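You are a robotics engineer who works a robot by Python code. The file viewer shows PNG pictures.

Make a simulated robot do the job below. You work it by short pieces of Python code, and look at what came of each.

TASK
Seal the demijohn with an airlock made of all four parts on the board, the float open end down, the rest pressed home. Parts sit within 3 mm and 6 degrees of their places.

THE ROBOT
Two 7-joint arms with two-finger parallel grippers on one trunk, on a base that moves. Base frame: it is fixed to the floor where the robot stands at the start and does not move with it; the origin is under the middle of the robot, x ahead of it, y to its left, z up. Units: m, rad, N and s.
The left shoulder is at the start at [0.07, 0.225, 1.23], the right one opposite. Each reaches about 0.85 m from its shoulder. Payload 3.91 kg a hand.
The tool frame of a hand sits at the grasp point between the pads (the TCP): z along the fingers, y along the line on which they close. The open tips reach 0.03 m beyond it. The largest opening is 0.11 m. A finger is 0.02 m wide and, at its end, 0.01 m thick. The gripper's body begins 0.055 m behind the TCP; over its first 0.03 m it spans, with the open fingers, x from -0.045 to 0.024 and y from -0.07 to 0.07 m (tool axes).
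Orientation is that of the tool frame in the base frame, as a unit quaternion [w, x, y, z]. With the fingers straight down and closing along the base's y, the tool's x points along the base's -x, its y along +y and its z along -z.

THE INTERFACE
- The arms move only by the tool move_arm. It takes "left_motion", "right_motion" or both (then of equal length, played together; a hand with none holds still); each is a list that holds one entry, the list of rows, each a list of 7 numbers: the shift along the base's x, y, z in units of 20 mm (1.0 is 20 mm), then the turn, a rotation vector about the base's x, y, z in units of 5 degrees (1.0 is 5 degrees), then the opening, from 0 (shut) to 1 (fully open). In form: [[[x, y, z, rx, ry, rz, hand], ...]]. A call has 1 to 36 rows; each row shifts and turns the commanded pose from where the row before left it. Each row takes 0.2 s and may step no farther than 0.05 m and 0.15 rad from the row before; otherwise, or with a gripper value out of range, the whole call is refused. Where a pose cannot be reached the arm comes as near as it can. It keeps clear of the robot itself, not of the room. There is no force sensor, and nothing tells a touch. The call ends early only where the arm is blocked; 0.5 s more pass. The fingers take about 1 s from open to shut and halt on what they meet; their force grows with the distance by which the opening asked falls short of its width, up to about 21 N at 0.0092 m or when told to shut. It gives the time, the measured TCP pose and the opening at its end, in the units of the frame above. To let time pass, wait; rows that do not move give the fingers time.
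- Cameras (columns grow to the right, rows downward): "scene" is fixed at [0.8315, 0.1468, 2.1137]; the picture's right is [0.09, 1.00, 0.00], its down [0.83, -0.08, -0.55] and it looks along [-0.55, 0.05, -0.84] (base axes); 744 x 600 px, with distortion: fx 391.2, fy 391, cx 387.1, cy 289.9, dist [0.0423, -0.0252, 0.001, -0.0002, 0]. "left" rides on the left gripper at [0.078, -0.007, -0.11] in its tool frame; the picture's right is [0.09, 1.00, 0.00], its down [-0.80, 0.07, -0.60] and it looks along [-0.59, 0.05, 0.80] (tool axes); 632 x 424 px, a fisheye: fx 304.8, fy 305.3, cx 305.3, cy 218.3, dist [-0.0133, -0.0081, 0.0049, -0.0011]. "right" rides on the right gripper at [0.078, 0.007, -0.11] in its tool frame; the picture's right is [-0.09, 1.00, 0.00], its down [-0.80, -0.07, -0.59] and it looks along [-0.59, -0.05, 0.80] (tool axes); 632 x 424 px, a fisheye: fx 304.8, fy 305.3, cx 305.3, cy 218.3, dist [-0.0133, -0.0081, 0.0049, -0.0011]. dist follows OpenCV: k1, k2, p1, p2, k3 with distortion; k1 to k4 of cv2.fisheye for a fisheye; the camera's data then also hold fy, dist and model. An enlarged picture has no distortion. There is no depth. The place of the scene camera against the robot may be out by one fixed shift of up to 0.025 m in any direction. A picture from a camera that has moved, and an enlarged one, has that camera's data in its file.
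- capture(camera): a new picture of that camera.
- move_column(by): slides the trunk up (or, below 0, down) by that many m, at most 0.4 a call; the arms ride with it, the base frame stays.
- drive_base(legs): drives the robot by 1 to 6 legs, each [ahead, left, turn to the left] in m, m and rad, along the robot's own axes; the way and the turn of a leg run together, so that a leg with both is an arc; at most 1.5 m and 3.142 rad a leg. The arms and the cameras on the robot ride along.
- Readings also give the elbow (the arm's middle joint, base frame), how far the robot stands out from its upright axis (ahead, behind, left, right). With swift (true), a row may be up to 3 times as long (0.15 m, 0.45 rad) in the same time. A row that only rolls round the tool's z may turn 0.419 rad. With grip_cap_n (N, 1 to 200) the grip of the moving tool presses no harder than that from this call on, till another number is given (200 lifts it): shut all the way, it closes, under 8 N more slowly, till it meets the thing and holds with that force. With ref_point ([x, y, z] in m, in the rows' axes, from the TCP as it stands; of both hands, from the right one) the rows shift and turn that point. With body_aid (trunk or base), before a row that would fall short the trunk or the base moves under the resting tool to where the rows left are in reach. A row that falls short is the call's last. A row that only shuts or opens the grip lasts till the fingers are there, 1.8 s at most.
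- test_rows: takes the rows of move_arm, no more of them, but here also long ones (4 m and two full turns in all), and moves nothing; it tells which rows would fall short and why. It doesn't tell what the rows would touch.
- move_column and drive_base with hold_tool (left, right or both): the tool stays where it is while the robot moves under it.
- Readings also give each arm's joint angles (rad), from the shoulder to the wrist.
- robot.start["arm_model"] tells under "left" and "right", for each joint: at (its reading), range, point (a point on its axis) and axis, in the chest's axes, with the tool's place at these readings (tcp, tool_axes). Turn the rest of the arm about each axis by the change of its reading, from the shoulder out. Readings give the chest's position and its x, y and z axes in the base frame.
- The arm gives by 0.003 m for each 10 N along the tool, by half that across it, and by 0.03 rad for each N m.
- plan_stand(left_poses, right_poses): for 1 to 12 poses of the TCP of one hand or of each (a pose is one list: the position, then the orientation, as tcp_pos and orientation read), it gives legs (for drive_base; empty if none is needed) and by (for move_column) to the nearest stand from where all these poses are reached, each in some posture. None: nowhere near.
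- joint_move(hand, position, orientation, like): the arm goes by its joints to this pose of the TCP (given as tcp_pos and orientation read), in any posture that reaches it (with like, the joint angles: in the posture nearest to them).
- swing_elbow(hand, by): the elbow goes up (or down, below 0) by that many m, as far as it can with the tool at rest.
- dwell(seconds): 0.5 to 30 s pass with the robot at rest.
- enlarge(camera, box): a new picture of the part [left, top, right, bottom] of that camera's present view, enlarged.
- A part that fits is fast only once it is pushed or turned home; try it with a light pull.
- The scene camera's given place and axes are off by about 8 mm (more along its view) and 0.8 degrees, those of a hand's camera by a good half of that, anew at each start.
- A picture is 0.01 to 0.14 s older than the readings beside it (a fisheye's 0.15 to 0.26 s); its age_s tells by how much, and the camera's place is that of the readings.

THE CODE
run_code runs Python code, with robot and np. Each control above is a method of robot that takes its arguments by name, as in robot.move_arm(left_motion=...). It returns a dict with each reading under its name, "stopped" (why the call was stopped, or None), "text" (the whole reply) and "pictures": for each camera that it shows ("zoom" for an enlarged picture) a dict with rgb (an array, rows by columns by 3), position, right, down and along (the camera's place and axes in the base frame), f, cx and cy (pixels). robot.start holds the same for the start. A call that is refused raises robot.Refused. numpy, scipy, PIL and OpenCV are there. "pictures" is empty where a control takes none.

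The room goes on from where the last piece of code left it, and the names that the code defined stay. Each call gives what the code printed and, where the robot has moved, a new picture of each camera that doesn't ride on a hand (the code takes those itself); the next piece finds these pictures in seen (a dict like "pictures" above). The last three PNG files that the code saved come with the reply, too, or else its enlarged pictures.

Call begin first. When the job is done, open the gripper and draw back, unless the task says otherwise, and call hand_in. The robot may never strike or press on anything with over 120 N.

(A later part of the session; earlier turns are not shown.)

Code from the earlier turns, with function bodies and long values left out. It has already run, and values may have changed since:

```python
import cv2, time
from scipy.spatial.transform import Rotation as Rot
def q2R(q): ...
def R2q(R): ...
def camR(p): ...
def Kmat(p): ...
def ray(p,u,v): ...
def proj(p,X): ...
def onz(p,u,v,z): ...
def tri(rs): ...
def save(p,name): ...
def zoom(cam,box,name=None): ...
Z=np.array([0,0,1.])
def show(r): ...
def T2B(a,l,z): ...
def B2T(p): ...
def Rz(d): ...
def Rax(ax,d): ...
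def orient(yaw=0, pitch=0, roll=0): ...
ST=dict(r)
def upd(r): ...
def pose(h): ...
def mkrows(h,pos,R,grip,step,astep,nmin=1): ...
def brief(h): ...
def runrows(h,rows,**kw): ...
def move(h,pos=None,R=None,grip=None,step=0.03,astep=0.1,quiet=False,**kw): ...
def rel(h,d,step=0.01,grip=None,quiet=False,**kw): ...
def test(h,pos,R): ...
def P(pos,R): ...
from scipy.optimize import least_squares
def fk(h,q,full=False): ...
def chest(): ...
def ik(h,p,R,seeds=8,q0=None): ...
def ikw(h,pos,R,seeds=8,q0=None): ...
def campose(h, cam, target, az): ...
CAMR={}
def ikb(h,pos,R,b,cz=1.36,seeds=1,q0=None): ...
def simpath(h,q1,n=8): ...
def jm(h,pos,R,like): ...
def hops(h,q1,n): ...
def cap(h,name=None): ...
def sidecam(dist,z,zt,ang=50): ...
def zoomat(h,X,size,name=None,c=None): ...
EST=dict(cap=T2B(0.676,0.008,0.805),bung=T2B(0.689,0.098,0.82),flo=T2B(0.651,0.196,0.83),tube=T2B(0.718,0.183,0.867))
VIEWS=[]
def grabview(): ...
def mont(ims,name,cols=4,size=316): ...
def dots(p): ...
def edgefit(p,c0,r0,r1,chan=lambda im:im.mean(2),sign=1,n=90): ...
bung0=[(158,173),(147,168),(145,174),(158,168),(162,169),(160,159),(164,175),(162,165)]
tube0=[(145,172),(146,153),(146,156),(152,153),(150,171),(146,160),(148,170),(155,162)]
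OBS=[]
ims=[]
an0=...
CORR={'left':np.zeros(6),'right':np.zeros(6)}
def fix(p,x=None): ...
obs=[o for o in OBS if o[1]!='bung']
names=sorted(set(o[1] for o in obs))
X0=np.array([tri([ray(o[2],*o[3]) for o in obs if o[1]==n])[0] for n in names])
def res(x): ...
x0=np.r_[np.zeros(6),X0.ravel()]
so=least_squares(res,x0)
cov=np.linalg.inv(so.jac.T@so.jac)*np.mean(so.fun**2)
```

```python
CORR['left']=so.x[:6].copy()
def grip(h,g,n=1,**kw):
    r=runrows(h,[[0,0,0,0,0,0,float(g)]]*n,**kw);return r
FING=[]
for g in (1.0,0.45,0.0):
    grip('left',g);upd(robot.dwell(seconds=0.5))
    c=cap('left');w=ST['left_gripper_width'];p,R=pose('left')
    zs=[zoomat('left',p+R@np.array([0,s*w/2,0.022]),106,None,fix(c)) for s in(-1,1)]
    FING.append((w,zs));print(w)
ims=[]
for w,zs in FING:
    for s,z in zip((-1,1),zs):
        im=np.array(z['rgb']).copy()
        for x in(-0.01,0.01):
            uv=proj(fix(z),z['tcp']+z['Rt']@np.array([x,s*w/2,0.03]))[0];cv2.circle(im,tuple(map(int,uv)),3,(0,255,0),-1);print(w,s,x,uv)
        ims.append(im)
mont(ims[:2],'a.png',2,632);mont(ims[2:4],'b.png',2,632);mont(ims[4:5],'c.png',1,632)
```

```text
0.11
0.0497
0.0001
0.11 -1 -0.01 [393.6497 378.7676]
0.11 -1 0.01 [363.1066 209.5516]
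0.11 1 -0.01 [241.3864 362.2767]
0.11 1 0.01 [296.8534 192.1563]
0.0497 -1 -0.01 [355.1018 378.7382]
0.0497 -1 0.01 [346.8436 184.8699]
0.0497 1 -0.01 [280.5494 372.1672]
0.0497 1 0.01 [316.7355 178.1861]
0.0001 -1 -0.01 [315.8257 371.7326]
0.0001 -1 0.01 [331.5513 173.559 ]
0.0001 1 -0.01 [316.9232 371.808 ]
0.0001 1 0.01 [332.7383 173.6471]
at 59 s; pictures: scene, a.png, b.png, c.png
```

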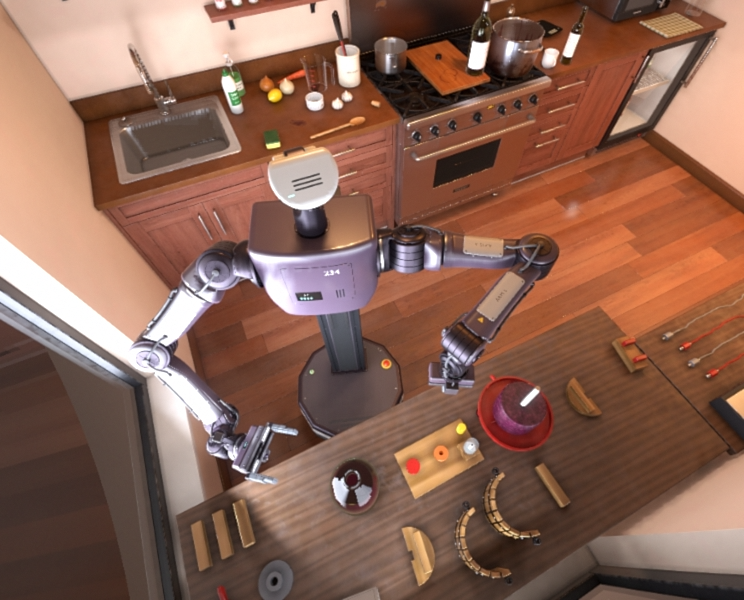

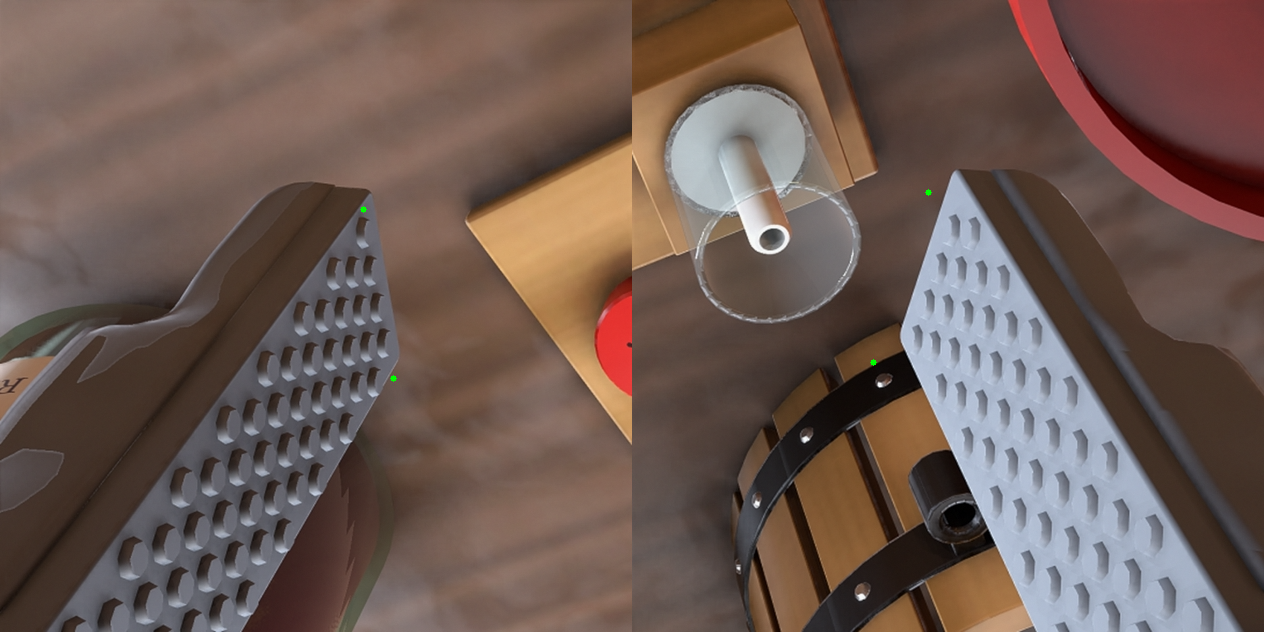

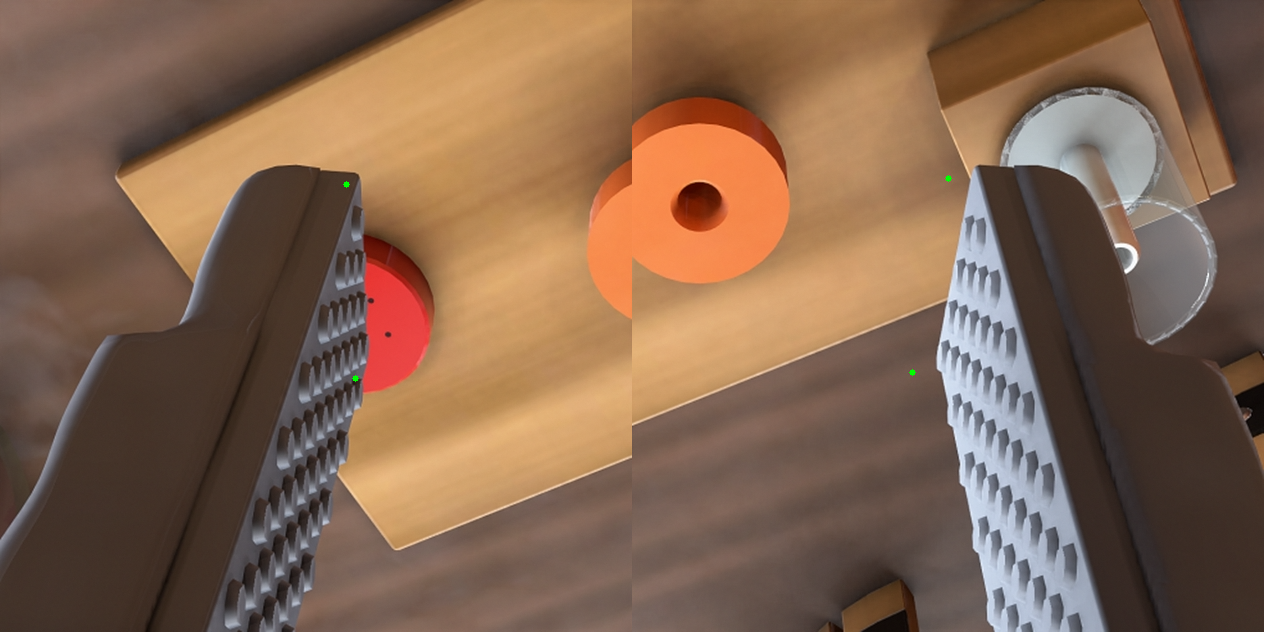

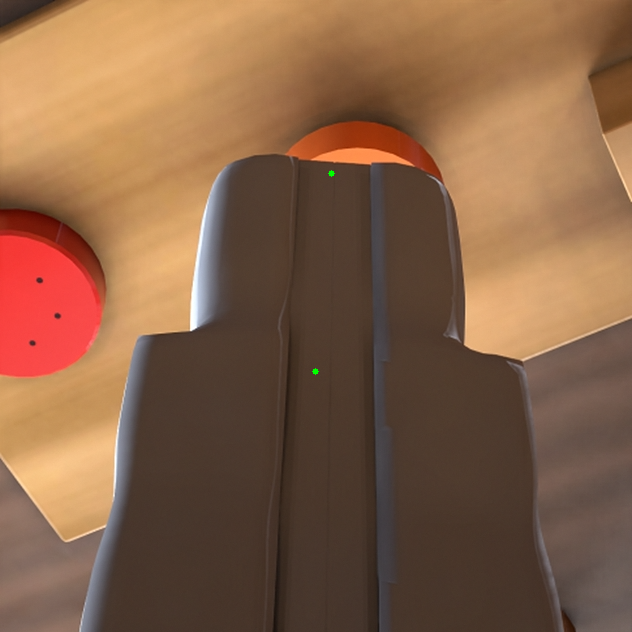

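```python
allc=[v['full'] for v in VIEWS]+[f[1][0] for f in FING]
def orth(R):
    U,_,Vt=np.linalg.svd(R);return U@Vt
NOMP={'left':np.mean([c['Rt'].T@(c['position']-c['tcp']) for c in allc],0)}
NOMR={'left':orth(np.mean([c['Rt'].T@camR(c) for c in allc],0))}
print(NOMP,NOMR)
def toolpose(p):
    h=p['hand'];R2=orth(camR(p))@NOMR[h].T;p2=np.array(p['position'])-R2@NOMP[h]
    return (p2+p['tcp'])/2,orth(R2+p['Rt'])
def fix(p,x=None,tool=False):
    h=p['hand'];x=CORR[h] if x is None else x
    t,R=(np.zeros(3),np.eye(3)) if tool else toolpose(p)
    Rc=R@NOMR[h];R2=Rc@cv2.Rodrigues(np.array(x[3:],float))[0]
    q=dict(p);q['position']=t+R@NOMP[h]+Rc@x[:3];q['right'],q['down'],q['along']=R2.T
    return q
FO=[(0,0,1,(371,192)),(0,0,-1,(399,357)),(0,1,1,(324,171)),(0,1,-1,(269,338)),(1,0,1,(359,176)),(1,1,1,(345,166)),(1,1,-1,(305,362)),(2,0,1,(334,161))]
WS=[0.11,0.0495,0.0]
def res2(x,wz=1):
    X=x[9:].reshape(-1,3);r=[]
    for i,n,p,uv in obs:
        q=fix(p,x[:6]);Xn=X[names.index(n)]
        r+=list((proj(q,Xn)[0]-uv)/p['f']*((Xn-q['position'])@q['along'])*1000*(1 if n=='tube' else 0.4)/0.5)
    for k,s,sx,uv in FO:
        p=FING[k][1][s];q=fix(p,x[:6],True);Xn=np.array([sx*x[6],(2*s-1)*(WS[k]/2+(x[7] if k<2 else 0)),x[8]])
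        r+=list((proj(q,Xn)[0]-uv)/p['f']*0.16*1000/0.25)
    return np.r_[r,x[:3]/0.005,x[3:6]/0.009,(x[8]-0.03)/0.0005*wz]
x0=np.r_[np.zeros(6),0.01,0,0.03,X0.ravel()]
for wz in (0.01,1):
    so=least_squares(res2,x0,args=(wz,));print('rms',np.sqrt(np.mean(so.fun**2)),so.x[:3]*1000,np.degrees(so.x[3:6]),so.x[6:9]*1000)
    cov=np.linalg.inv(so.jac.T@so.jac);print(np.sqrt(np.diag(cov))[:12]*1000)
    X=so.x[9:].reshape(-1,3);print(B2T(X[:6].mean(0)),B2T(X[6]));print(so.fun[-23:-7]*0.25)
CORR['left']=so.x[:6].copy()
```

```text
{'left': array([ 0.078 , -0.0071, -0.111 ])} {'left': array([[ 0.0876, -0.8012, -0.592 ],
       [ 0.9962,  0.0702,  0.0523],
       [-0.0004, -0.5943,  0.8043]])}
rms 0.5090830128163714 [ 3.2686 -2.5065  7.1549] [-0.4533 -0.1286  0.4492] [ 9.8034  0.8876 29.3685]
[0.2773 1.0737 1.378  2.3077 1.4822 1.7593 0.1123 0.2463 1.5111 0.784
 0.6355 1.8517]
[0.6852 0.0059 0.7986] [0.72   0.1855 0.8669]
[-0.1028 -0.2061  0.0513  0.1635 -0.0645  0.0169 -0.1642  0.2311 -0.0155
 -0.1503 -0.0653  0.0946  0.2033 -0.3859  0.0922  0.2815]
rms 0.5102265276693321 [ 3.2688 -2.8906  7.5727] [-0.4732 -0.1277  0.4446] [ 9.8056  0.8971 29.9377]
[0.2776 0.4645 0.8884 2.1349 1.4828 1.7479 0.1122 0.2452 0.4747 0.7821
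 0.6274 1.6114]
[0.6852 0.006  0.7982] [0.7199 0.1855 0.8665]
[-0.1012 -0.2125  0.0535  0.1542 -0.0675  0.0188 -0.1702  0.229  -0.0202
 -0.1548 -0.0609  0.0948  0.2052 -0.3895  0.0923  0.2794]
at 59 s; pictures: none, as the robot has not moved
```

```python
grip('left',1.0)
move('left',T2B(0.57,0.08,0.95),orient(-15,15))
p,R=campose('left',T2B(0.46,0.10,0.92),T2B(0.69,0.10,0.84),0)
print(B2T(p),B2T(R[:,2]),test('left',p,R))
```

```text
left T[0.5666 0.0806 0.9482] z-axis[ 0.2565 -0.0696 -0.964 ] y[ 0.2564  0.9666 -0.0015] w=0.1101 j=[ 1.51  1.12 -2.16  2.24 -0.9  -0.64  2.61] elb[0.53 0.36 1.34] t=62.1
[0.5875 0.1003 0.8709] [ 0.5635 -0.0004 -0.8261] every row is in reach
at 62 s; pictures: scene
```

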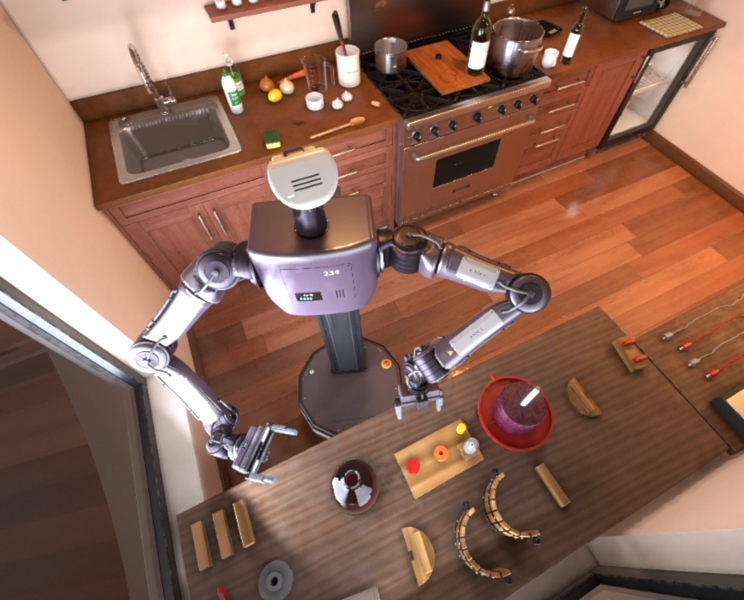

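```python
p,R=campose('left',T2B(0.45,0.10,0.91),T2B(0.69,0.10,0.85),0)
move('left',p,R)
EST=dict(cap=T2B(0.685,0.006,0.795),bung=T2B(0.692,0.099,0.805),flo=T2B(0.653,0.197,0.81),tube=T2B(0.72,0.1855,0.84))
v=grabview()
mont([v[k] for k in EST],'a.png',2,632);save(v['full'],'l.png')
```

```text
left T[0.5846 0.0993 0.874 ] z-axis[ 0.6324  0.0043 -0.7746] y[0.0628 0.9964 0.0568] w=0.1101 j=[ 1.15  0.99 -2.41  2.04  0.35 -1.17  1.91] elb[0.53 0.34 1.28] t=63.6
at 64 s; pictures: scene, a.png, l.png
```

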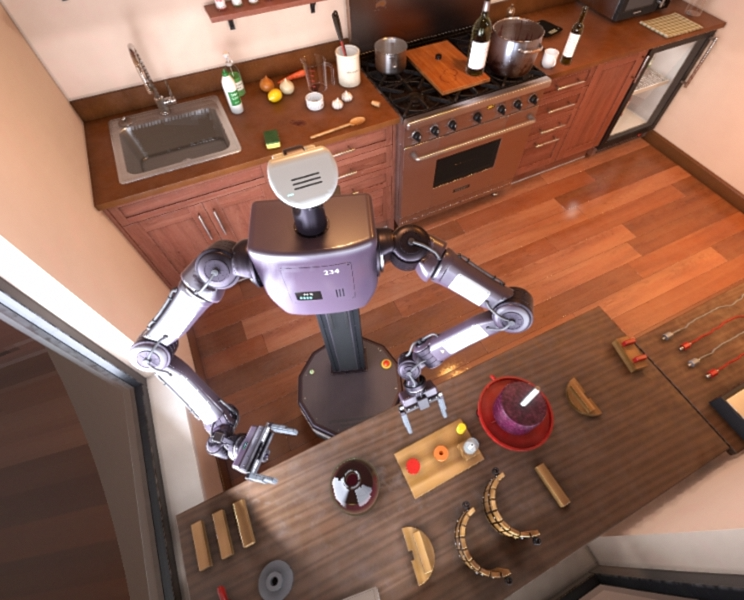

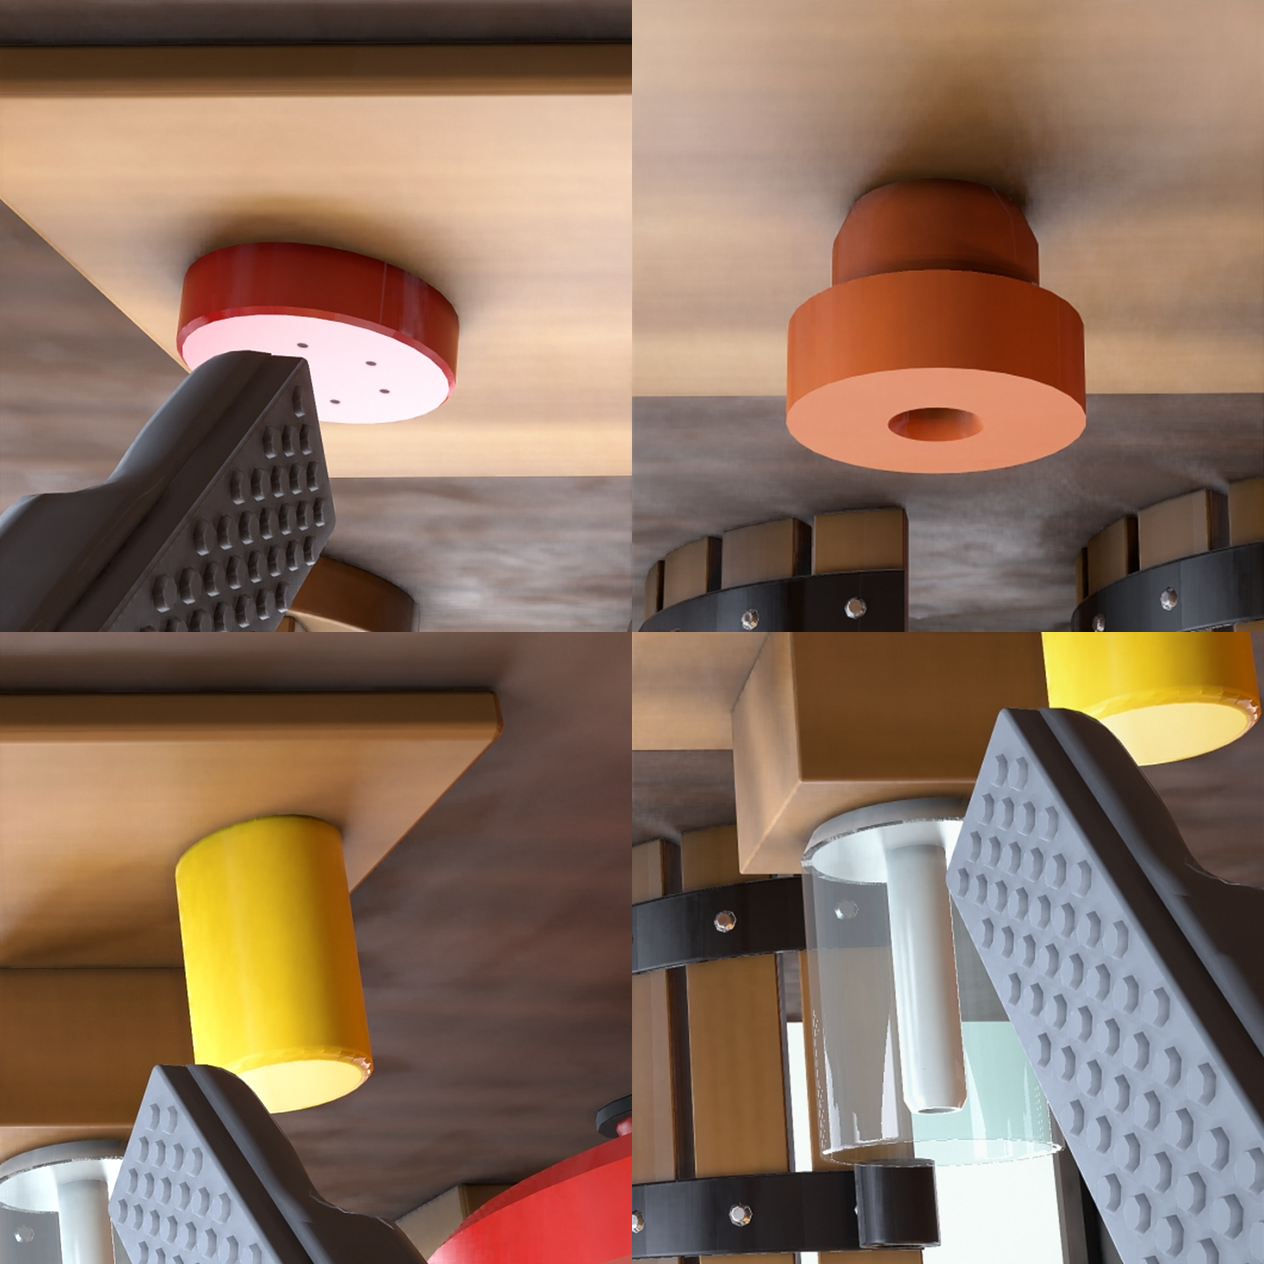

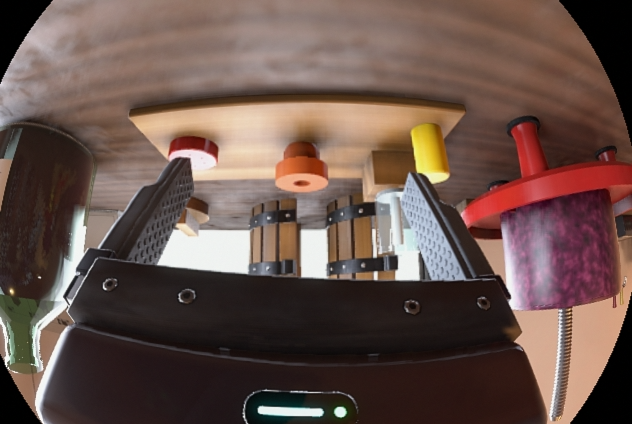

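```python
def circ(C,r,n=72,Rm=np.eye(3)):
    a=np.linspace(0,2*np.pi,n,endpoint=False);return np.array(C)+(np.c_[np.cos(a),np.sin(a),0*a]*r)@Rm.T
def snap(q,C,r,w=8,n=72,Rm=np.eye(3)):
    g=cv2.GaussianBlur(np.asarray(q['rgb']).astype(np.float32),(0,0),0.9)
    uv=proj(q,circ(C,r,n,Rm));t=np.roll(uv,-1,0)-np.roll(uv,1,0);nr=np.c_[t[:,1],-t[:,0]];nr/=np.linalg.norm(nr,axis=1)[:,None]
    s=np.arange(-w,w+.01,0.25);out=[]
    for p_,n_ in zip(uv,nr):
        xy=(p_+s[:,None]*n_).astype(np.float32)
        if xy.min()<2 or xy[:,0].max()>g.shape[1]-3 or xy[:,1].max()>g.shape[0]-3: continue
        pr=cv2.remap(g,xy[None,:,0].copy(),xy[None,:,1].copy(),cv2.INTER_LINEAR)[0]
        d=np.convolve(np.linalg.norm(np.gradient(pr,axis=0),axis=1),np.ones(5)/5,'same')
        i=np.argmax(d)
        if 1<i<len(s)-2 and d[i]>0.8: out.append(xy[i])
    return np.array(out)
def rays(q,uv):
    d=np.c_[(uv[:,0]-q['cx'])/q['f'],(uv[:,1]-q['cy'])/q['f'],np.ones(len(uv))]@camR(q).T
    return d/np.linalg.norm(d,axis=1)[:,None]
def cres(q,uv,C,r):
    d=rays(q,uv);o=q['position'];X=o+d*((C[2]-o[2])/d[:,2])[:,None]
    e=X-C;rr=np.linalg.norm(e[:,:2],axis=1);Y=C+e/rr[:,None]*r
    t=np.cross(Z,e/rr[:,None]);nn=np.cross(d,t);nn/=np.linalg.norm(nn,axis=1)[:,None]
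    return np.sign(rr-r)*np.abs(np.sum((Y-o)*nn,1))*1000
def fitcirc(qs,C,r,ws=(16,10,6,4),fixz=False,fixr=False):
    x=np.r_[C,r];xi=x.copy()
    for w in ws:
        U=[snap(q,x[:3],x[3],w) for q in qs]
        f=lambda x:np.concatenate([cres(q,u,x[:3],x[3]) for q,u in zip(qs,U) if len(u)]+[[(x[2]-xi[2])*(1e6 if fixz else 1),(x[3]-xi[3])*(1e6 if fixr else 1)]])
        so=least_squares(f,x,loss='soft_l1',f_scale=0.3,x_scale=0.001);x=so.x
    return x[:3],x[3],np.median(np.abs(so.fun))
def draw(q,circles,pts=(),lines=()):
    im=np.array(q['rgb']).copy()
    for c in circles:
        for uv in proj(q,circ(c[0],c[1],48,*(c[2:3]))): cv2.circle(im,tuple(np.round(uv).astype(int)),1,(0,255,0),-1)
    for X in pts: cv2.drawMarker(im,tuple(np.round(proj(q,X)[0]).astype(int)),(0,255,255),cv2.MARKER_CROSS,9,1)
    return im
G={}
Cb=tri([ray(fix(o[2]),*o[3]) for o in OBS if o[1]=='bung'])[0];print(B2T(Cb))
G['bung']=fitcirc([fix(v['bung']) for v in VIEWS],Cb,0.0215)
G['cap']=fitcirc([fix(v['cap']) for v in VIEWS],T2B(0.6852,0.006,0.7982),0.0205)
G['cup']=fitcirc([fix(VIEWS[i]['tube']) for i in (0,4,5,6,7,8)],T2B(0.7199,0.1855,0.872),0.0195)
Cf=tri([ray(fix(VIEWS[i]['flo']),*(2*np.array(u))) for i,u in((0,(146,159)),(4,(152,177)),(5,(176,166)),(6,(147,184)),(7,(152,172)))])[0];print(B2T(Cf))
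G['flo']=fitcirc([fix(VIEWS[i]['flo']) for i in (0,4,5,6,7,8)],Cf,0.0115)
for k,g in G.items(): print(k,B2T(g[0]),g[1:])
mont([draw(fix(VIEWS[i][kk]),[G[k][:2]],[G[k][0]]) for i in (0,5,8) for k,kk in(('cap','cap'),('bung','bung'),('flo','flo'),('cup','tube'))],'a.png',4,400)
```

```text
[0.6939 0.0993 0.8179]
[0.6566 0.1984 0.8265]
bung [0.6932 0.0996 0.8188] (np.float64(0.021508260530532175), np.float64(0.32742512426992))
cap [0.6852 0.006  0.7981] (np.float64(0.021437100774645258), np.float64(0.333230557806828))
cup [0.7202 0.1852 0.8743] (np.float64(0.01826302436025036), np.float64(0.2955630972168999))
flo [0.6573 0.198  0.8271] (np.float64(0.011733367645960145), np.float64(0.2650818736704419))
at 64 s; pictures: a.png
```

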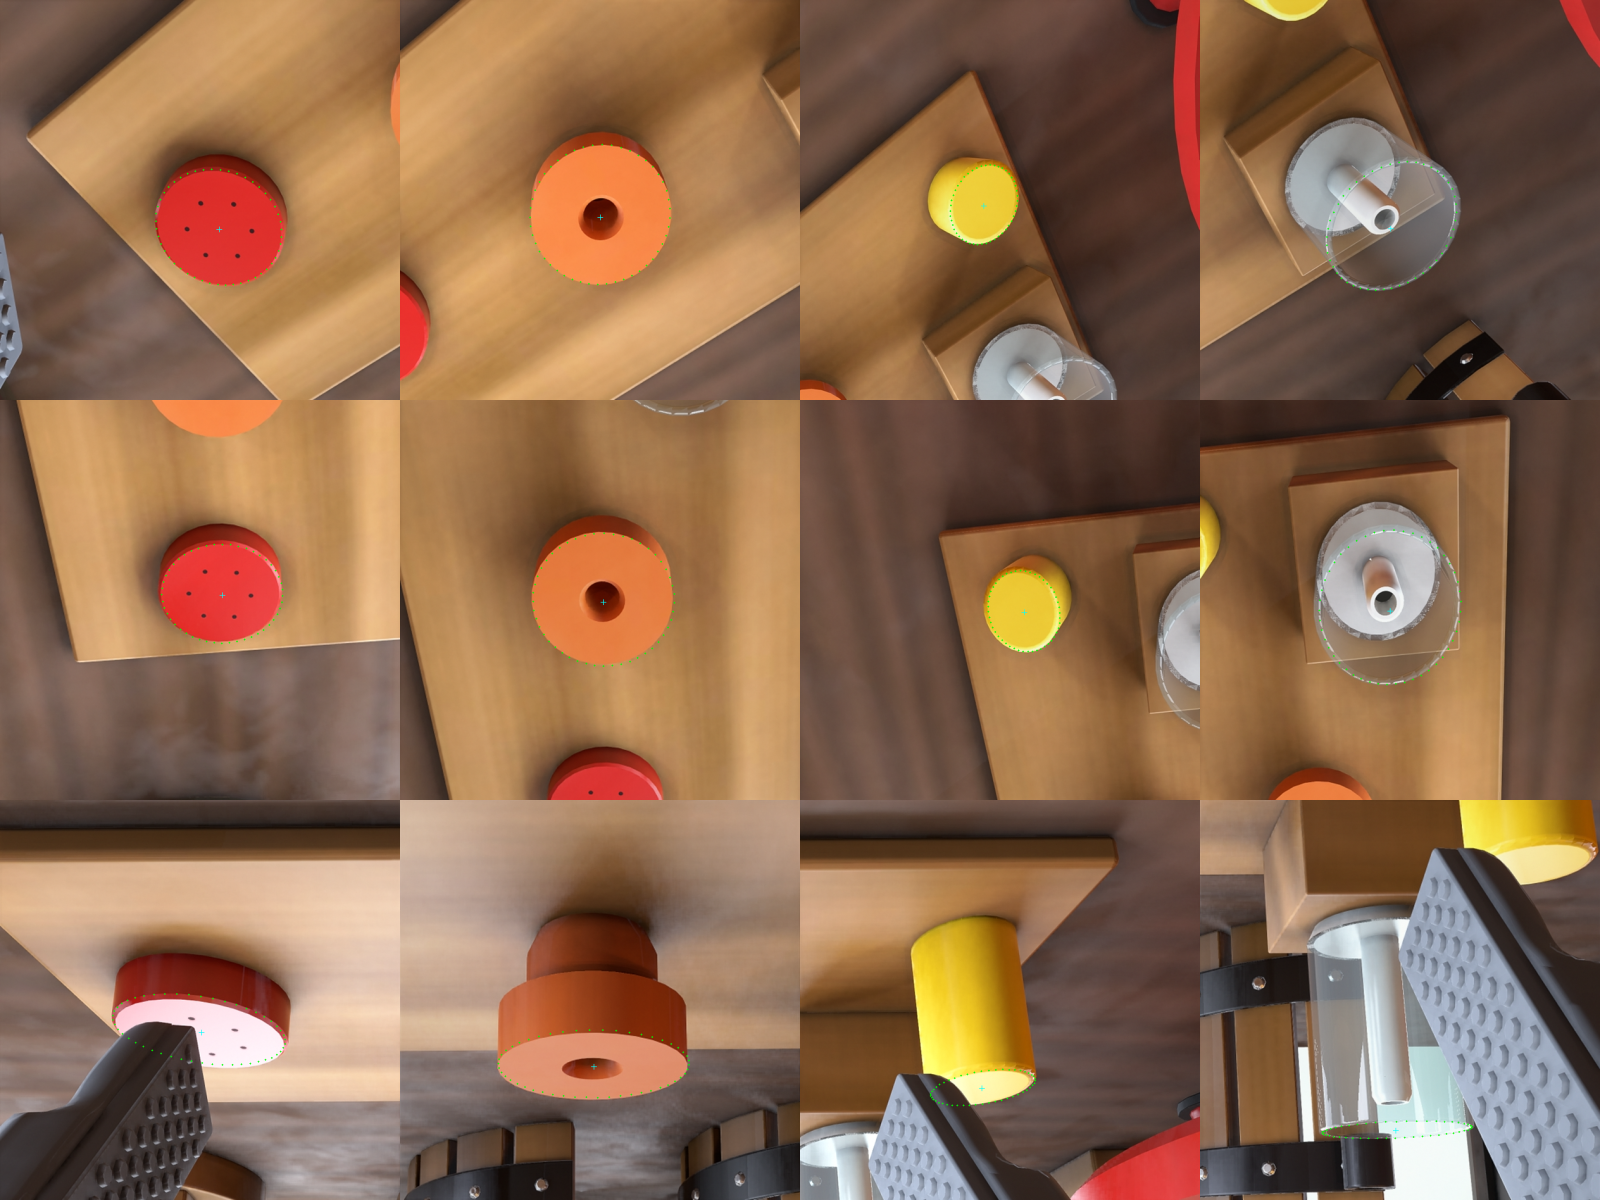

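```python
def oncyl(q,uv,C,r):
    o,d=ray(q,*uv);e=(o-C)[:2];dd=d[:2];a=dd@dd;b=2*e@dd;c=e@e-r*r;disc=b*b-4*a*c
    t=(-b-np.sqrt(max(disc,0)))/(2*a);return (o+t*d)[2]
def silh(q,uv,C):
    o,d=ray(q,*uv);e=(o-C)[:2];dd=d[:2];t=-(e@dd)/(dd@dd);X=o+t*d;return round(float(np.cross(dd/np.linalg.norm(dd),(X-C)[:2])*1000),2),round(float(X[2]),4)
v=VIEWS[8];q=fix(v['bung']);C=G['bung'][0]
print('bung top',oncyl(q,(304,368),C,0.0215),'flange bottom',oncyl(q,(304,270),C,0.0215),'plug',silh(q,(201,245),C),silh(q,(406,245),C),silh(q,(224,200),C),silh(q,(384,200),C),'bottom',oncyl(q,(304,180),C,0.012),'hole',silh(q,(256,424),C),silh(q,(351,424),C))
q=fix(v['cap']);C=G['cap'][0]
print('cap',oncyl(q,(330,314),C,0.0218),oncyl(q,(330,248),C,0.0218),silh(q,(181,290),C),silh(q,(459,330),C))
q=fix(v['flo']);C=G['flo'][0]
print('flo',silh(q,(178,250),C),silh(q,(343,210),C),oncyl(q,(255,186),C,0.012),oncyl(q,(290,425),C,0.012))
q=fix(v['tube']);C=G['cup'][0]
print('cup',silh(q,(171,230),C),silh(q,(188,518),C),silh(q,(429,515),C),'floor',oncyl(q,(280,168),C,0.0165),oncyl(q,(280,188),C,0.0185),'tube',silh(q,(257,240),C),silh(q,(273,470),C),silh(q,(333,468),C))
print('board corner',tri([ray(fix(VIEWS[i]['cap']),*(2*np.array(u))) for i,u in((0,(22,108)),(4,(21,140)),(7,(55,95)),(3,(17,23)))]))
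def mouthview(t,o):
    r=move('left',T2B(*t),orient(*o));upd(robot.dwell(seconds=0.5));c=cap('left')
    return zoomat('left',T2B(0.656,-0.173,1.0),120,None,fix(c))
move('left',T2B(0.60,0.08,1.0),orient(-30));move('left',T2B(0.62,0.02,1.14),orient(-40))
MV=[mouthview((0.63,-0.15,1.14),(-40,0,0)),mouthview((0.656,-0.13,1.12),(-95,0,0)),mouthview((0.656,-0.173,1.09),(-40,0,0)),mouthview((0.61,-0.173,1.10),(-15,0,0))]
mont(MV,'a.png',2,632)
```

```text
bung top 0.8194848977920909 flange bottom 0.805563436265456 plug (-15.32, 0.7919) (14.76, 0.7918) (-12.02, 0.7845) (11.63, 0.7844) bottom 0.787316518838161 hole (-7.14, 0.8193) (6.45, 0.8194)
cap 0.7986606263240343 0.7874644870123857 (-21.86, 0.7894) (22.28, 0.788)
flo (-12.55, 0.7887) (12.26, 0.788) 0.7867941670176986 0.826751336517575
cup (-18.79, 0.8233) (-19.01, 0.873) (18.23, 0.8741) floor 0.8192380255678069 0.8232490873922469 tube (-4.68, 0.8261) (-4.95, 0.8656) (4.42, 0.8658)
board corner (array([0.5971, 0.1928, 0.7841]), [0.00034215017145382824, 0.001290955177802456, 0.0004984310070372634, 0.0007100423013007085])
left T[0.5997 0.0807 1.0014] z-axis[-0.0027 -0.0009 -1.    ] y[ 0.5039  0.8638 -0.0022] w=0.1101 j=[ 1.35  1.09 -1.66  2.07 -1.36 -0.22  2.35] elb[0.53 0.36 1.33] t=66.4
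left T[0.6188 0.0208 1.1393] z-axis[-0.0003 -0.0045 -1.    ] y[ 0.636   0.7717 -0.0036] w=0.1101 j=[ 2.14  0.83 -2.09  2.1  -1.31  0.27  2.44] elb[0.55 0.3  1.47] t=68.2
left T[ 0.6294 -0.1515  1.1399] z-axis[-0.001  -0.0017 -1.    ] y[ 0.6423  0.7664 -0.002 ] w=0.1101 j=[ 2.    0.27 -1.98  1.64 -1.25  0.39  2.57] elb[0.58 0.13 1.48] t=70.0
left T[ 0.6576 -0.1288  1.12  ] z-axis[ 0.0059 -0.0057 -1.    ] y[ 0.9959 -0.0905  0.0064] w=0.1101 j=[ 2.07  0.28 -2.18  1.64 -1.07  0.44  1.59] elb[0.57 0.13 1.49] t=73.6
left T[ 0.6559 -0.1741  1.0901] z-axis[-0.0059  0.0058 -1.    ] y[0.6456 0.7637 0.0006] w=0.1101 j=[ 1.89  0.17 -2.05  1.44 -1.19  0.37  2.48] elb[0.58 0.1  1.45] t=76.6
left T[ 0.6107 -0.1733  1.0988] z-axis[ 0.0025  0.0013 -1.    ] y[0.2513 0.9679 0.0019] w=0.1101 j=[ 1.83  0.22 -1.88  1.59 -1.31  0.24  3.03] elb[0.59 0.11 1.43] t=78.4
at 79 s; pictures: scene, a.png
```

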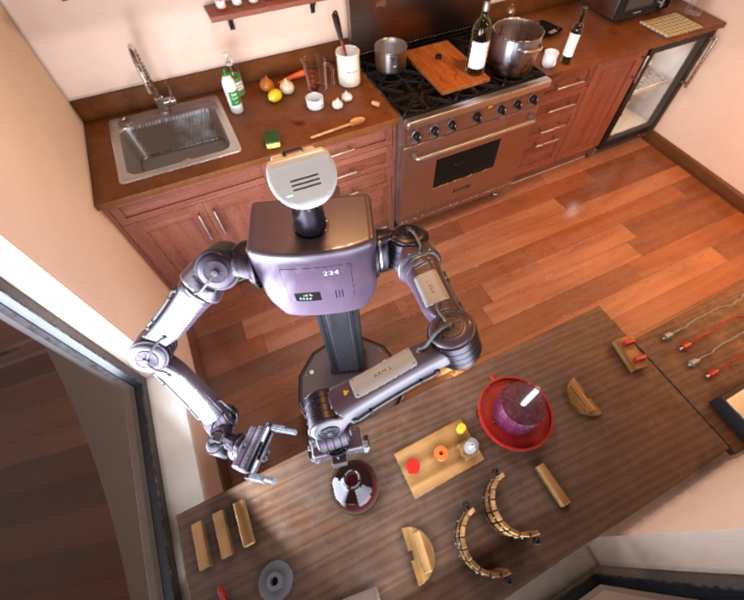

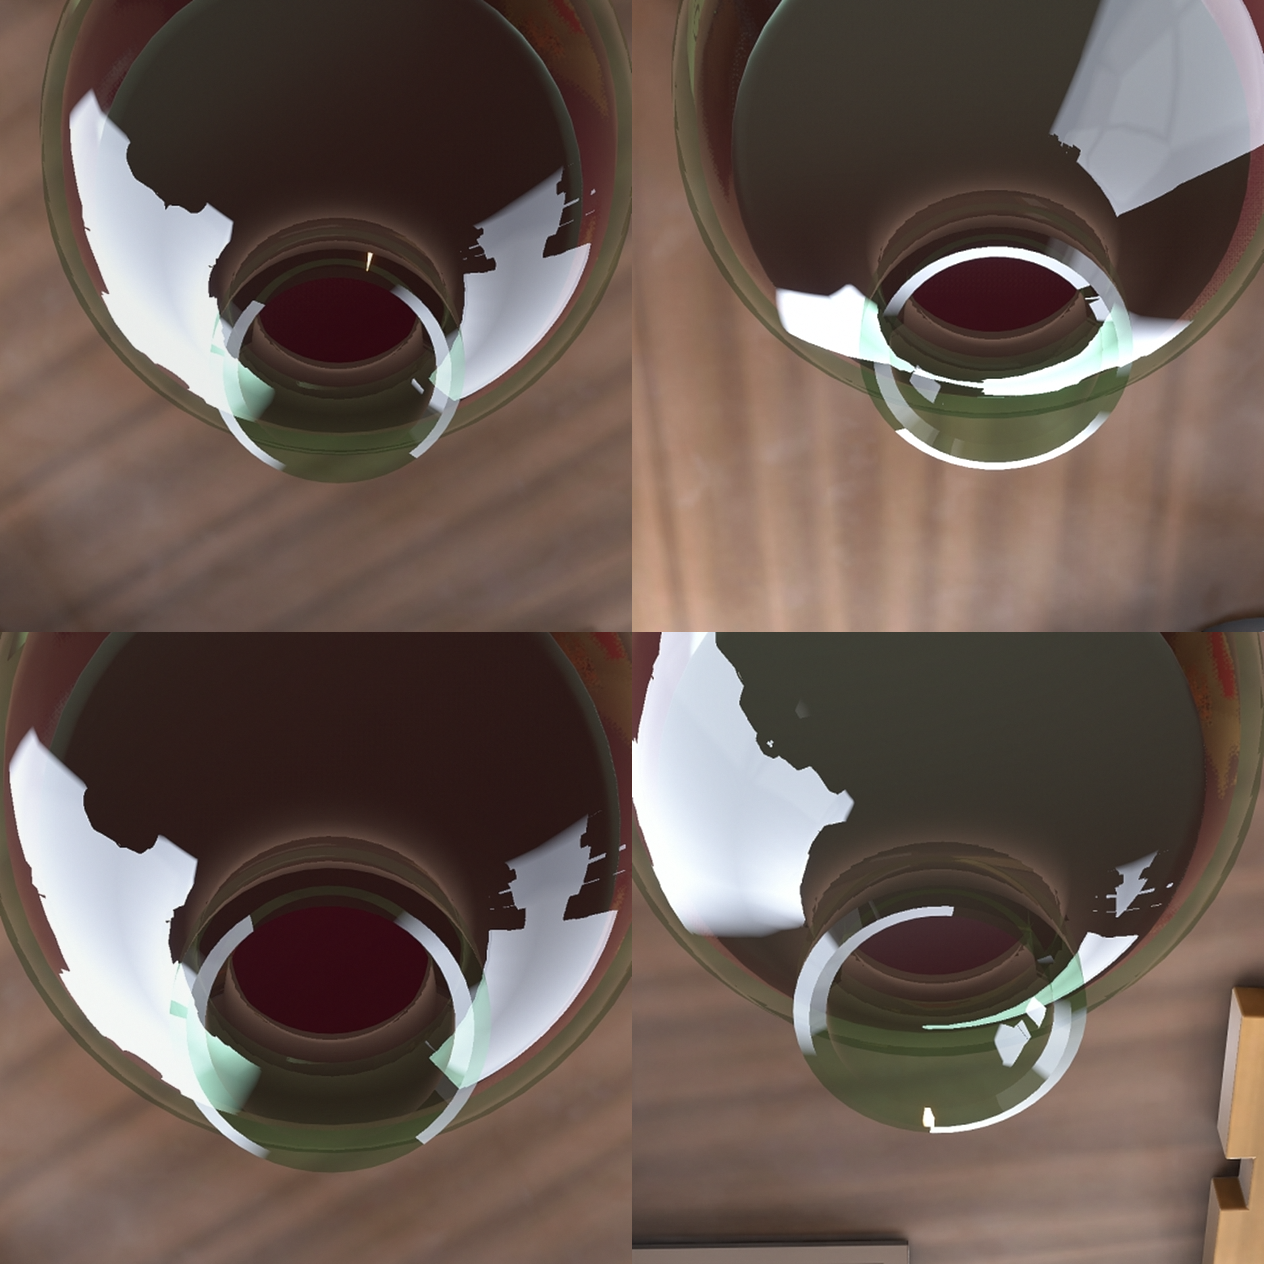

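```python
qs=[fix(m) for m in MV]
Cm,e=tri([ray(q,*u) for q,u in zip(qs,[(337,371),(367,357),(331,395),(300,386)])]);print(B2T(Cm),e)
G['mouth']=fitcirc(qs,Cm,0.020,ws=(6,5,4,3));print(B2T(G['mouth'][0]),G['mouth'][1:])
for q in qs:
    g=fitcirc([q],G['mouth'][0],G['mouth'][1],ws=(4,3),fixr=True);print(B2T(g[0]),g[1:])
mont([draw(q,[G['mouth'][:2],(G['mouth'][0],0.015)],[G['mouth'][0]]) for q in qs],'a.png',2,632)
```

```text
[ 0.663  -0.1758  1.0023] [0.001689352934667156, 0.00022373503113354916, 0.0003918835577689162, 0.001633027478922696]
[ 0.6626 -0.1754  1.0048] (np.float64(0.020040675262558046), np.float64(0.30274875602465806))
[ 0.6633 -0.176   1.0037] (np.float64(0.02004067510211767), np.float64(0.21856217847052856))
[ 0.6625 -0.1752  1.0045] (np.float64(0.020040675243142517), np.float64(0.020137362223603475))
[ 0.6619 -0.1756  1.0061] (np.float64(0.02004067517206317), np.float64(0.1266296537754813))
[ 0.6629 -0.1756  1.0059] (np.float64(0.020040675232997598), np.float64(0.04310818817321316))
at 79 s; pictures: a.png
```

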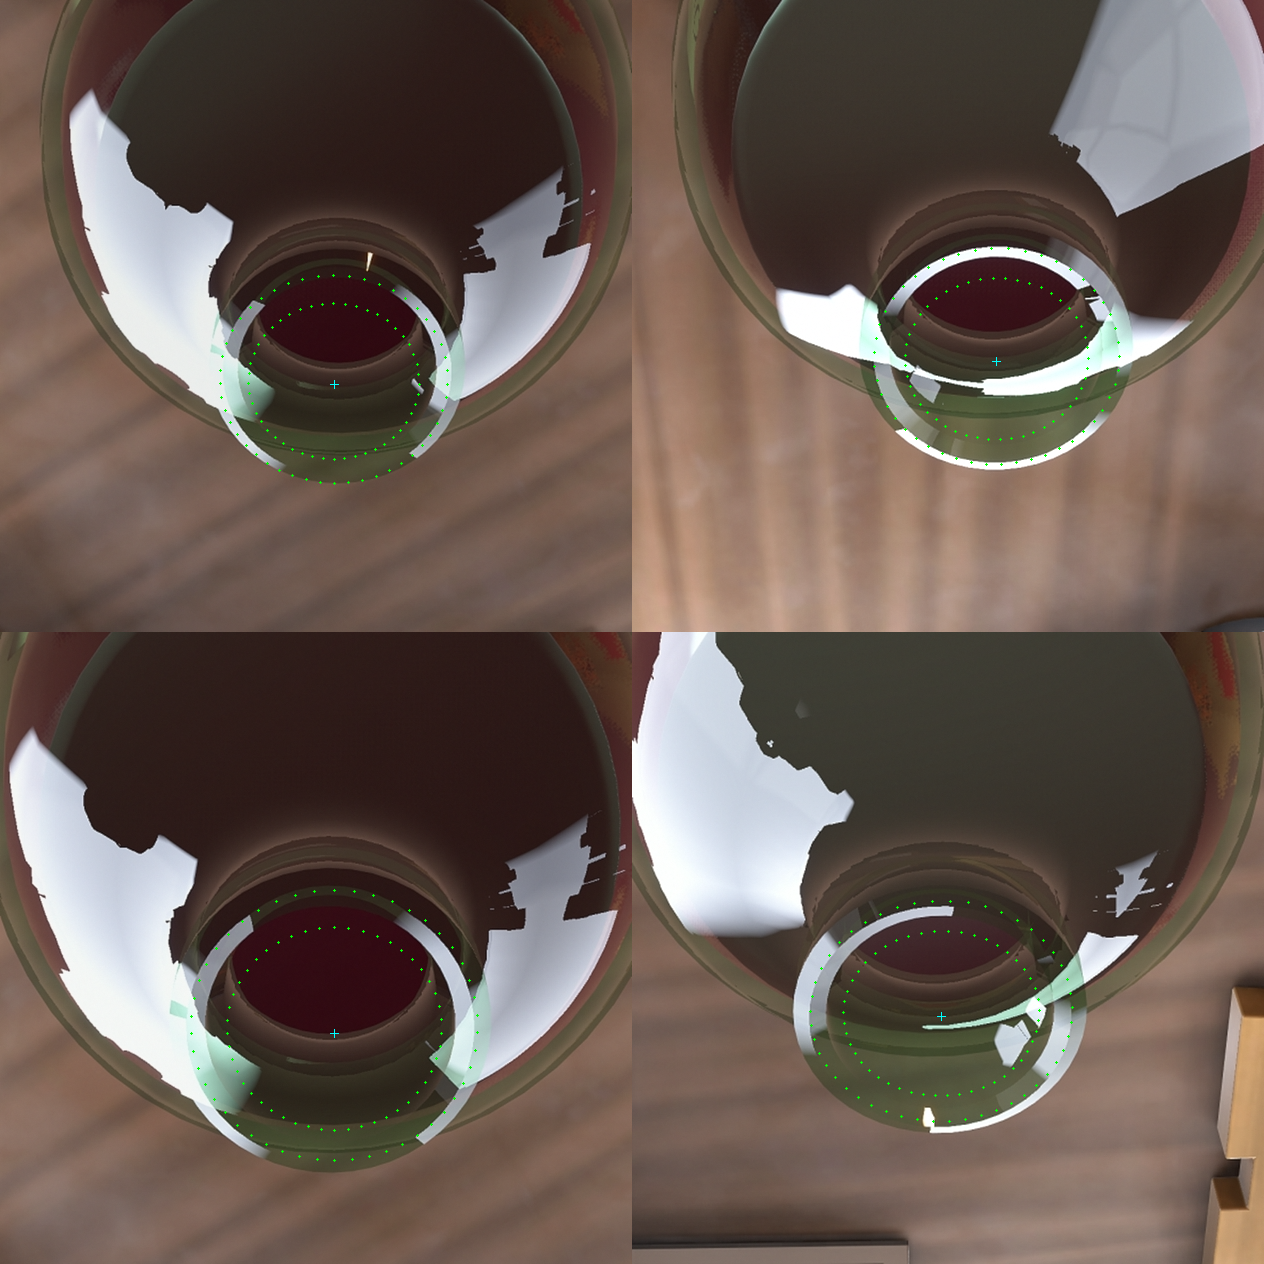

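```python
def snap2(q,C,r,w,n=120,thr=3.0):
    g=cv2.GaussianBlur(np.asarray(q['rgb']).astype(np.float32)[...,2],(0,0),0.9)
    uv=proj(q,circ(C,r,n));c=uv.mean(0);out=[]
    for p_ in uv:
        n_=(p_-c)/np.linalg.norm(p_-c);s=np.arange(-w,w,0.25);xy=(p_+s[:,None]*n_).astype(np.float32)
        pr=cv2.remap(g,xy[None,:,0].copy(),xy[None,:,1].copy(),cv2.INTER_LINEAR)[0]
        d=-np.convolve(np.gradient(pr),np.ones(5)/5,'same');i=np.argmax(d)
        if 2<i<len(s)-3 and d[i]>thr: out.append(xy[i])
    return np.array(out)
x=np.r_[G['mouth'][0],0.0205]
for w in (16,10,6):
    U=[snap2(q,x[:3],x[3],w) for q in qs]
    so=least_squares(lambda x:np.concatenate([cres(q,u,x[:3],x[3]) for q,u in zip(qs,U)]),x,loss='soft_l1',f_scale=0.3,x_scale=0.001);x=so.x
    print(B2T(x[:3]),x[3],np.median(np.abs(so.fun)))
for q,u in zip(qs,U):
    s1=least_squares(lambda y:cres(q,u,np.r_[y[:2],x[2]],y[2]),x[[0,1,3]],loss='cauchy',f_scale=0.1,x_scale=0.001);print(B2T(np.r_[s1.x[:2],x[2]]),s1.x[2],np.median(np.abs(s1.fun)))
G['mouth']=(x[:3],x[3])
ims=[]
for q,u in zip(qs,U):
    im=draw(q,[G['mouth']],[G['mouth'][0]])
    for p_ in u: cv2.circle(im,tuple(np.round(p_).astype(int)),1,(255,0,0),-1)
    ims.append(im)
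mont(ims,'a.png',2,632)
cR=cap('right','r.png');ZM=zoomat('right',T2B(0.6626,-0.1754,1.03),130,'b.png',cR)
```

```text
[ 0.6631 -0.1753  1.006 ] 0.02083801918922543 0.46812035495640003
[ 0.6628 -0.1748  1.0067] 0.02064333285408661 0.2364452457867816
[ 0.6626 -0.1746  1.0071] 0.02059590334537731 0.16259215143328565
[ 0.6621 -0.1743  1.0071] 0.020691683331755095 0.23486172577211195
[ 0.6626 -0.1746  1.0071] 0.020512339280728153 0.09837647080207512
[ 0.6625 -0.1747  1.0071] 0.02083556539130227 0.03430770475034567
[ 0.6627 -0.1748  1.0071] 0.02060995408885976 0.08641620229384722
at 79 s; pictures: a.png, r.png, b.png
```

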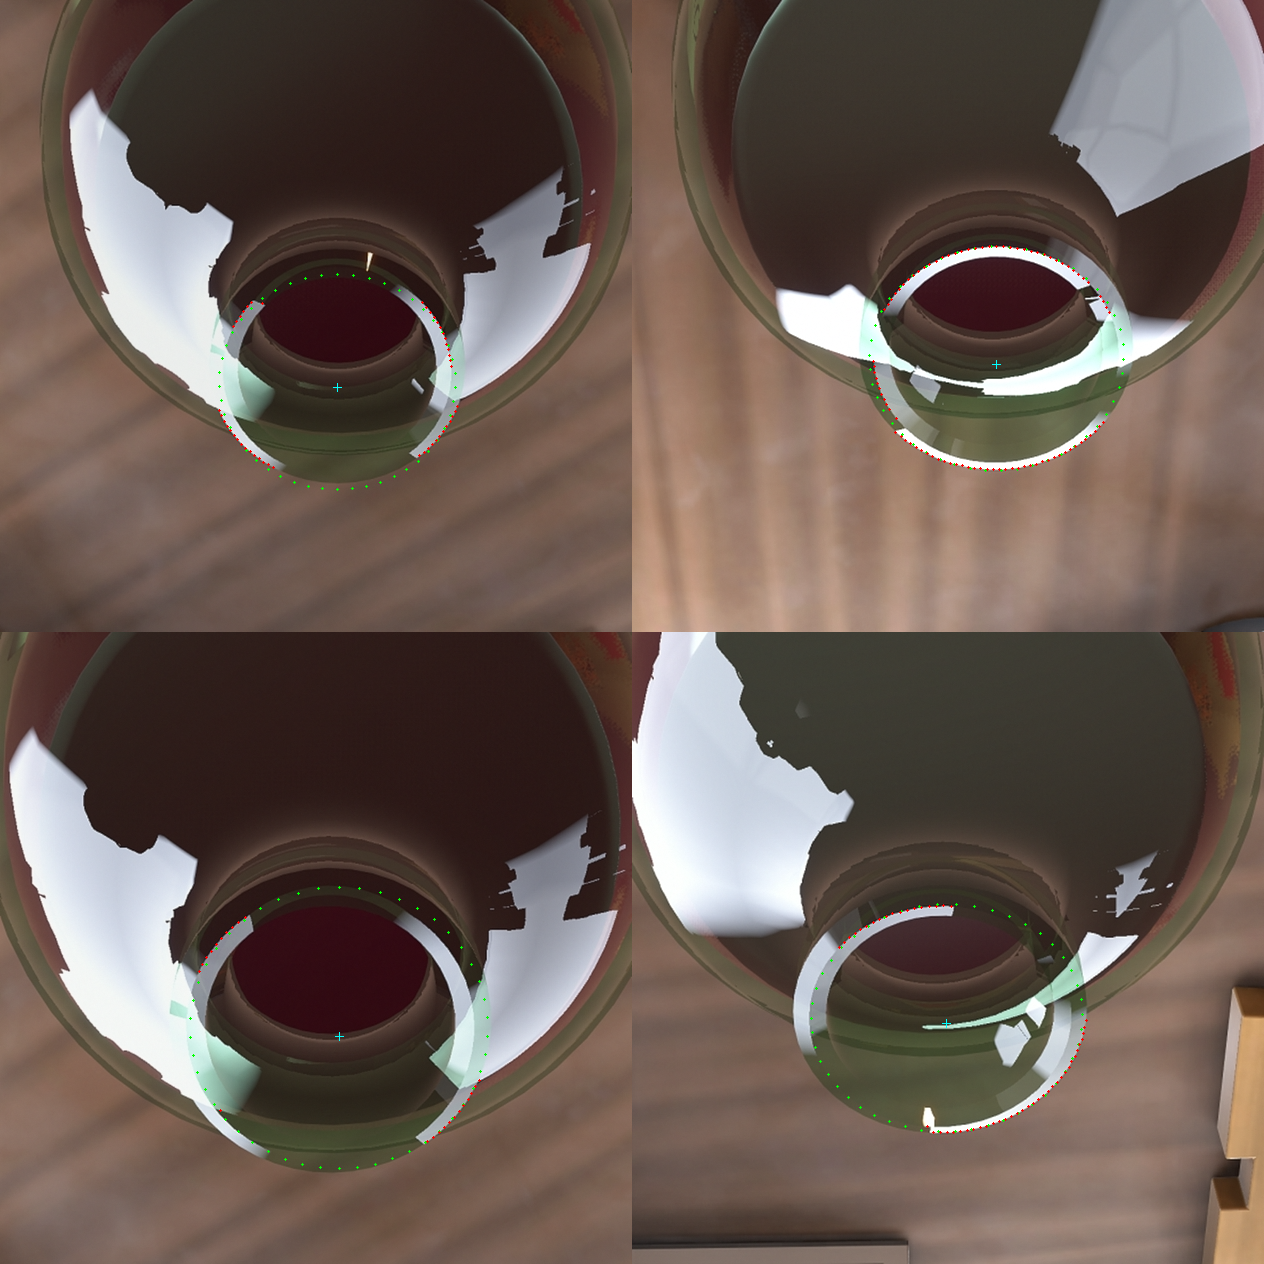

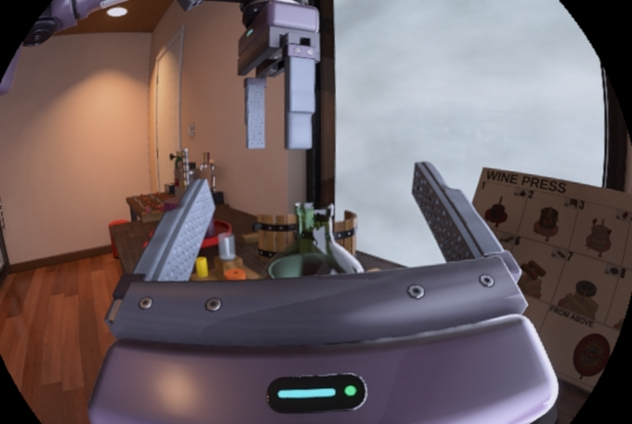

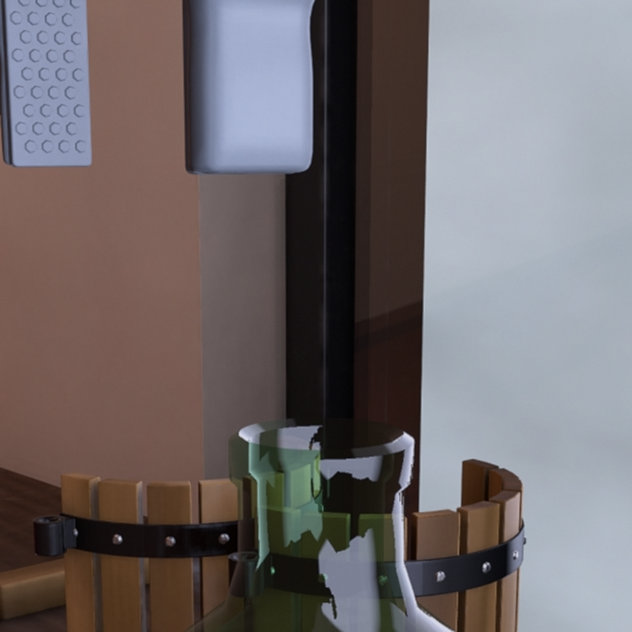

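```python
HP=[[(252,301),(224,375),(280,469),(337,482),(417,458),(451,370),(402,286)],
[(366,246),(363,470),(253,312),(266,432),(470,425),(440,269)],
[(250,282),(189,398),(262,525),(331,540),(423,512),(474,398),(412,282)],
[(300,275),(162,388),(300,501),(439,388),(170,425)]]
U=[];ims=[]
for q,hp in zip(qs,HP):
    u=np.array(hp,float)
    s1=least_squares(lambda y:cres(q,u,np.r_[y[:2],1.006],y[2]),x[[0,1,3]],x_scale=0.001);y=s1.x
    u=snap2(q,np.r_[y[:2],1.006],y[2],5,thr=2)
    s1=least_squares(lambda y:cres(q,u,np.r_[y[:2],1.006],y[2]),y,loss='cauchy',f_scale=0.1,x_scale=0.001);y=s1.x
    print(B2T(np.r_[y[:2],1.006]),y[2],np.median(np.abs(s1.fun)),len(u));U.append(u[np.abs(s1.fun)<0.2])
    ims.append(draw(q,[(np.r_[y[:2],1.006],y[2])]))
so=least_squares(lambda x:np.concatenate([cres(q,u,x[:3],x[3])/np.sqrt(len(u)) for q,u in zip(qs,U)]),x,x_scale=0.001);x=so.x
print(B2T(x[:3]),x[3]);G['mouth']=(x[:3],x[3])
mont(ims,'a.png',2,500)
```

```text
[ 0.6623 -0.1744  1.006 ] 0.0206843674969902 0.14226287969532417 38
[ 0.6627 -0.1752  1.006 ] 0.02062419271435505 0.09833634661660096 83
[ 0.6631 -0.1764  1.006 ] 0.02080092375196233 0.13820912950953357 36
[ 0.6636 -0.1768  1.006 ] 0.020959058470783797 0.21551101070498013 47
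[ 0.6633 -0.1758  1.005 ] 0.020825883058454547
at 79 s; pictures: a.png
```

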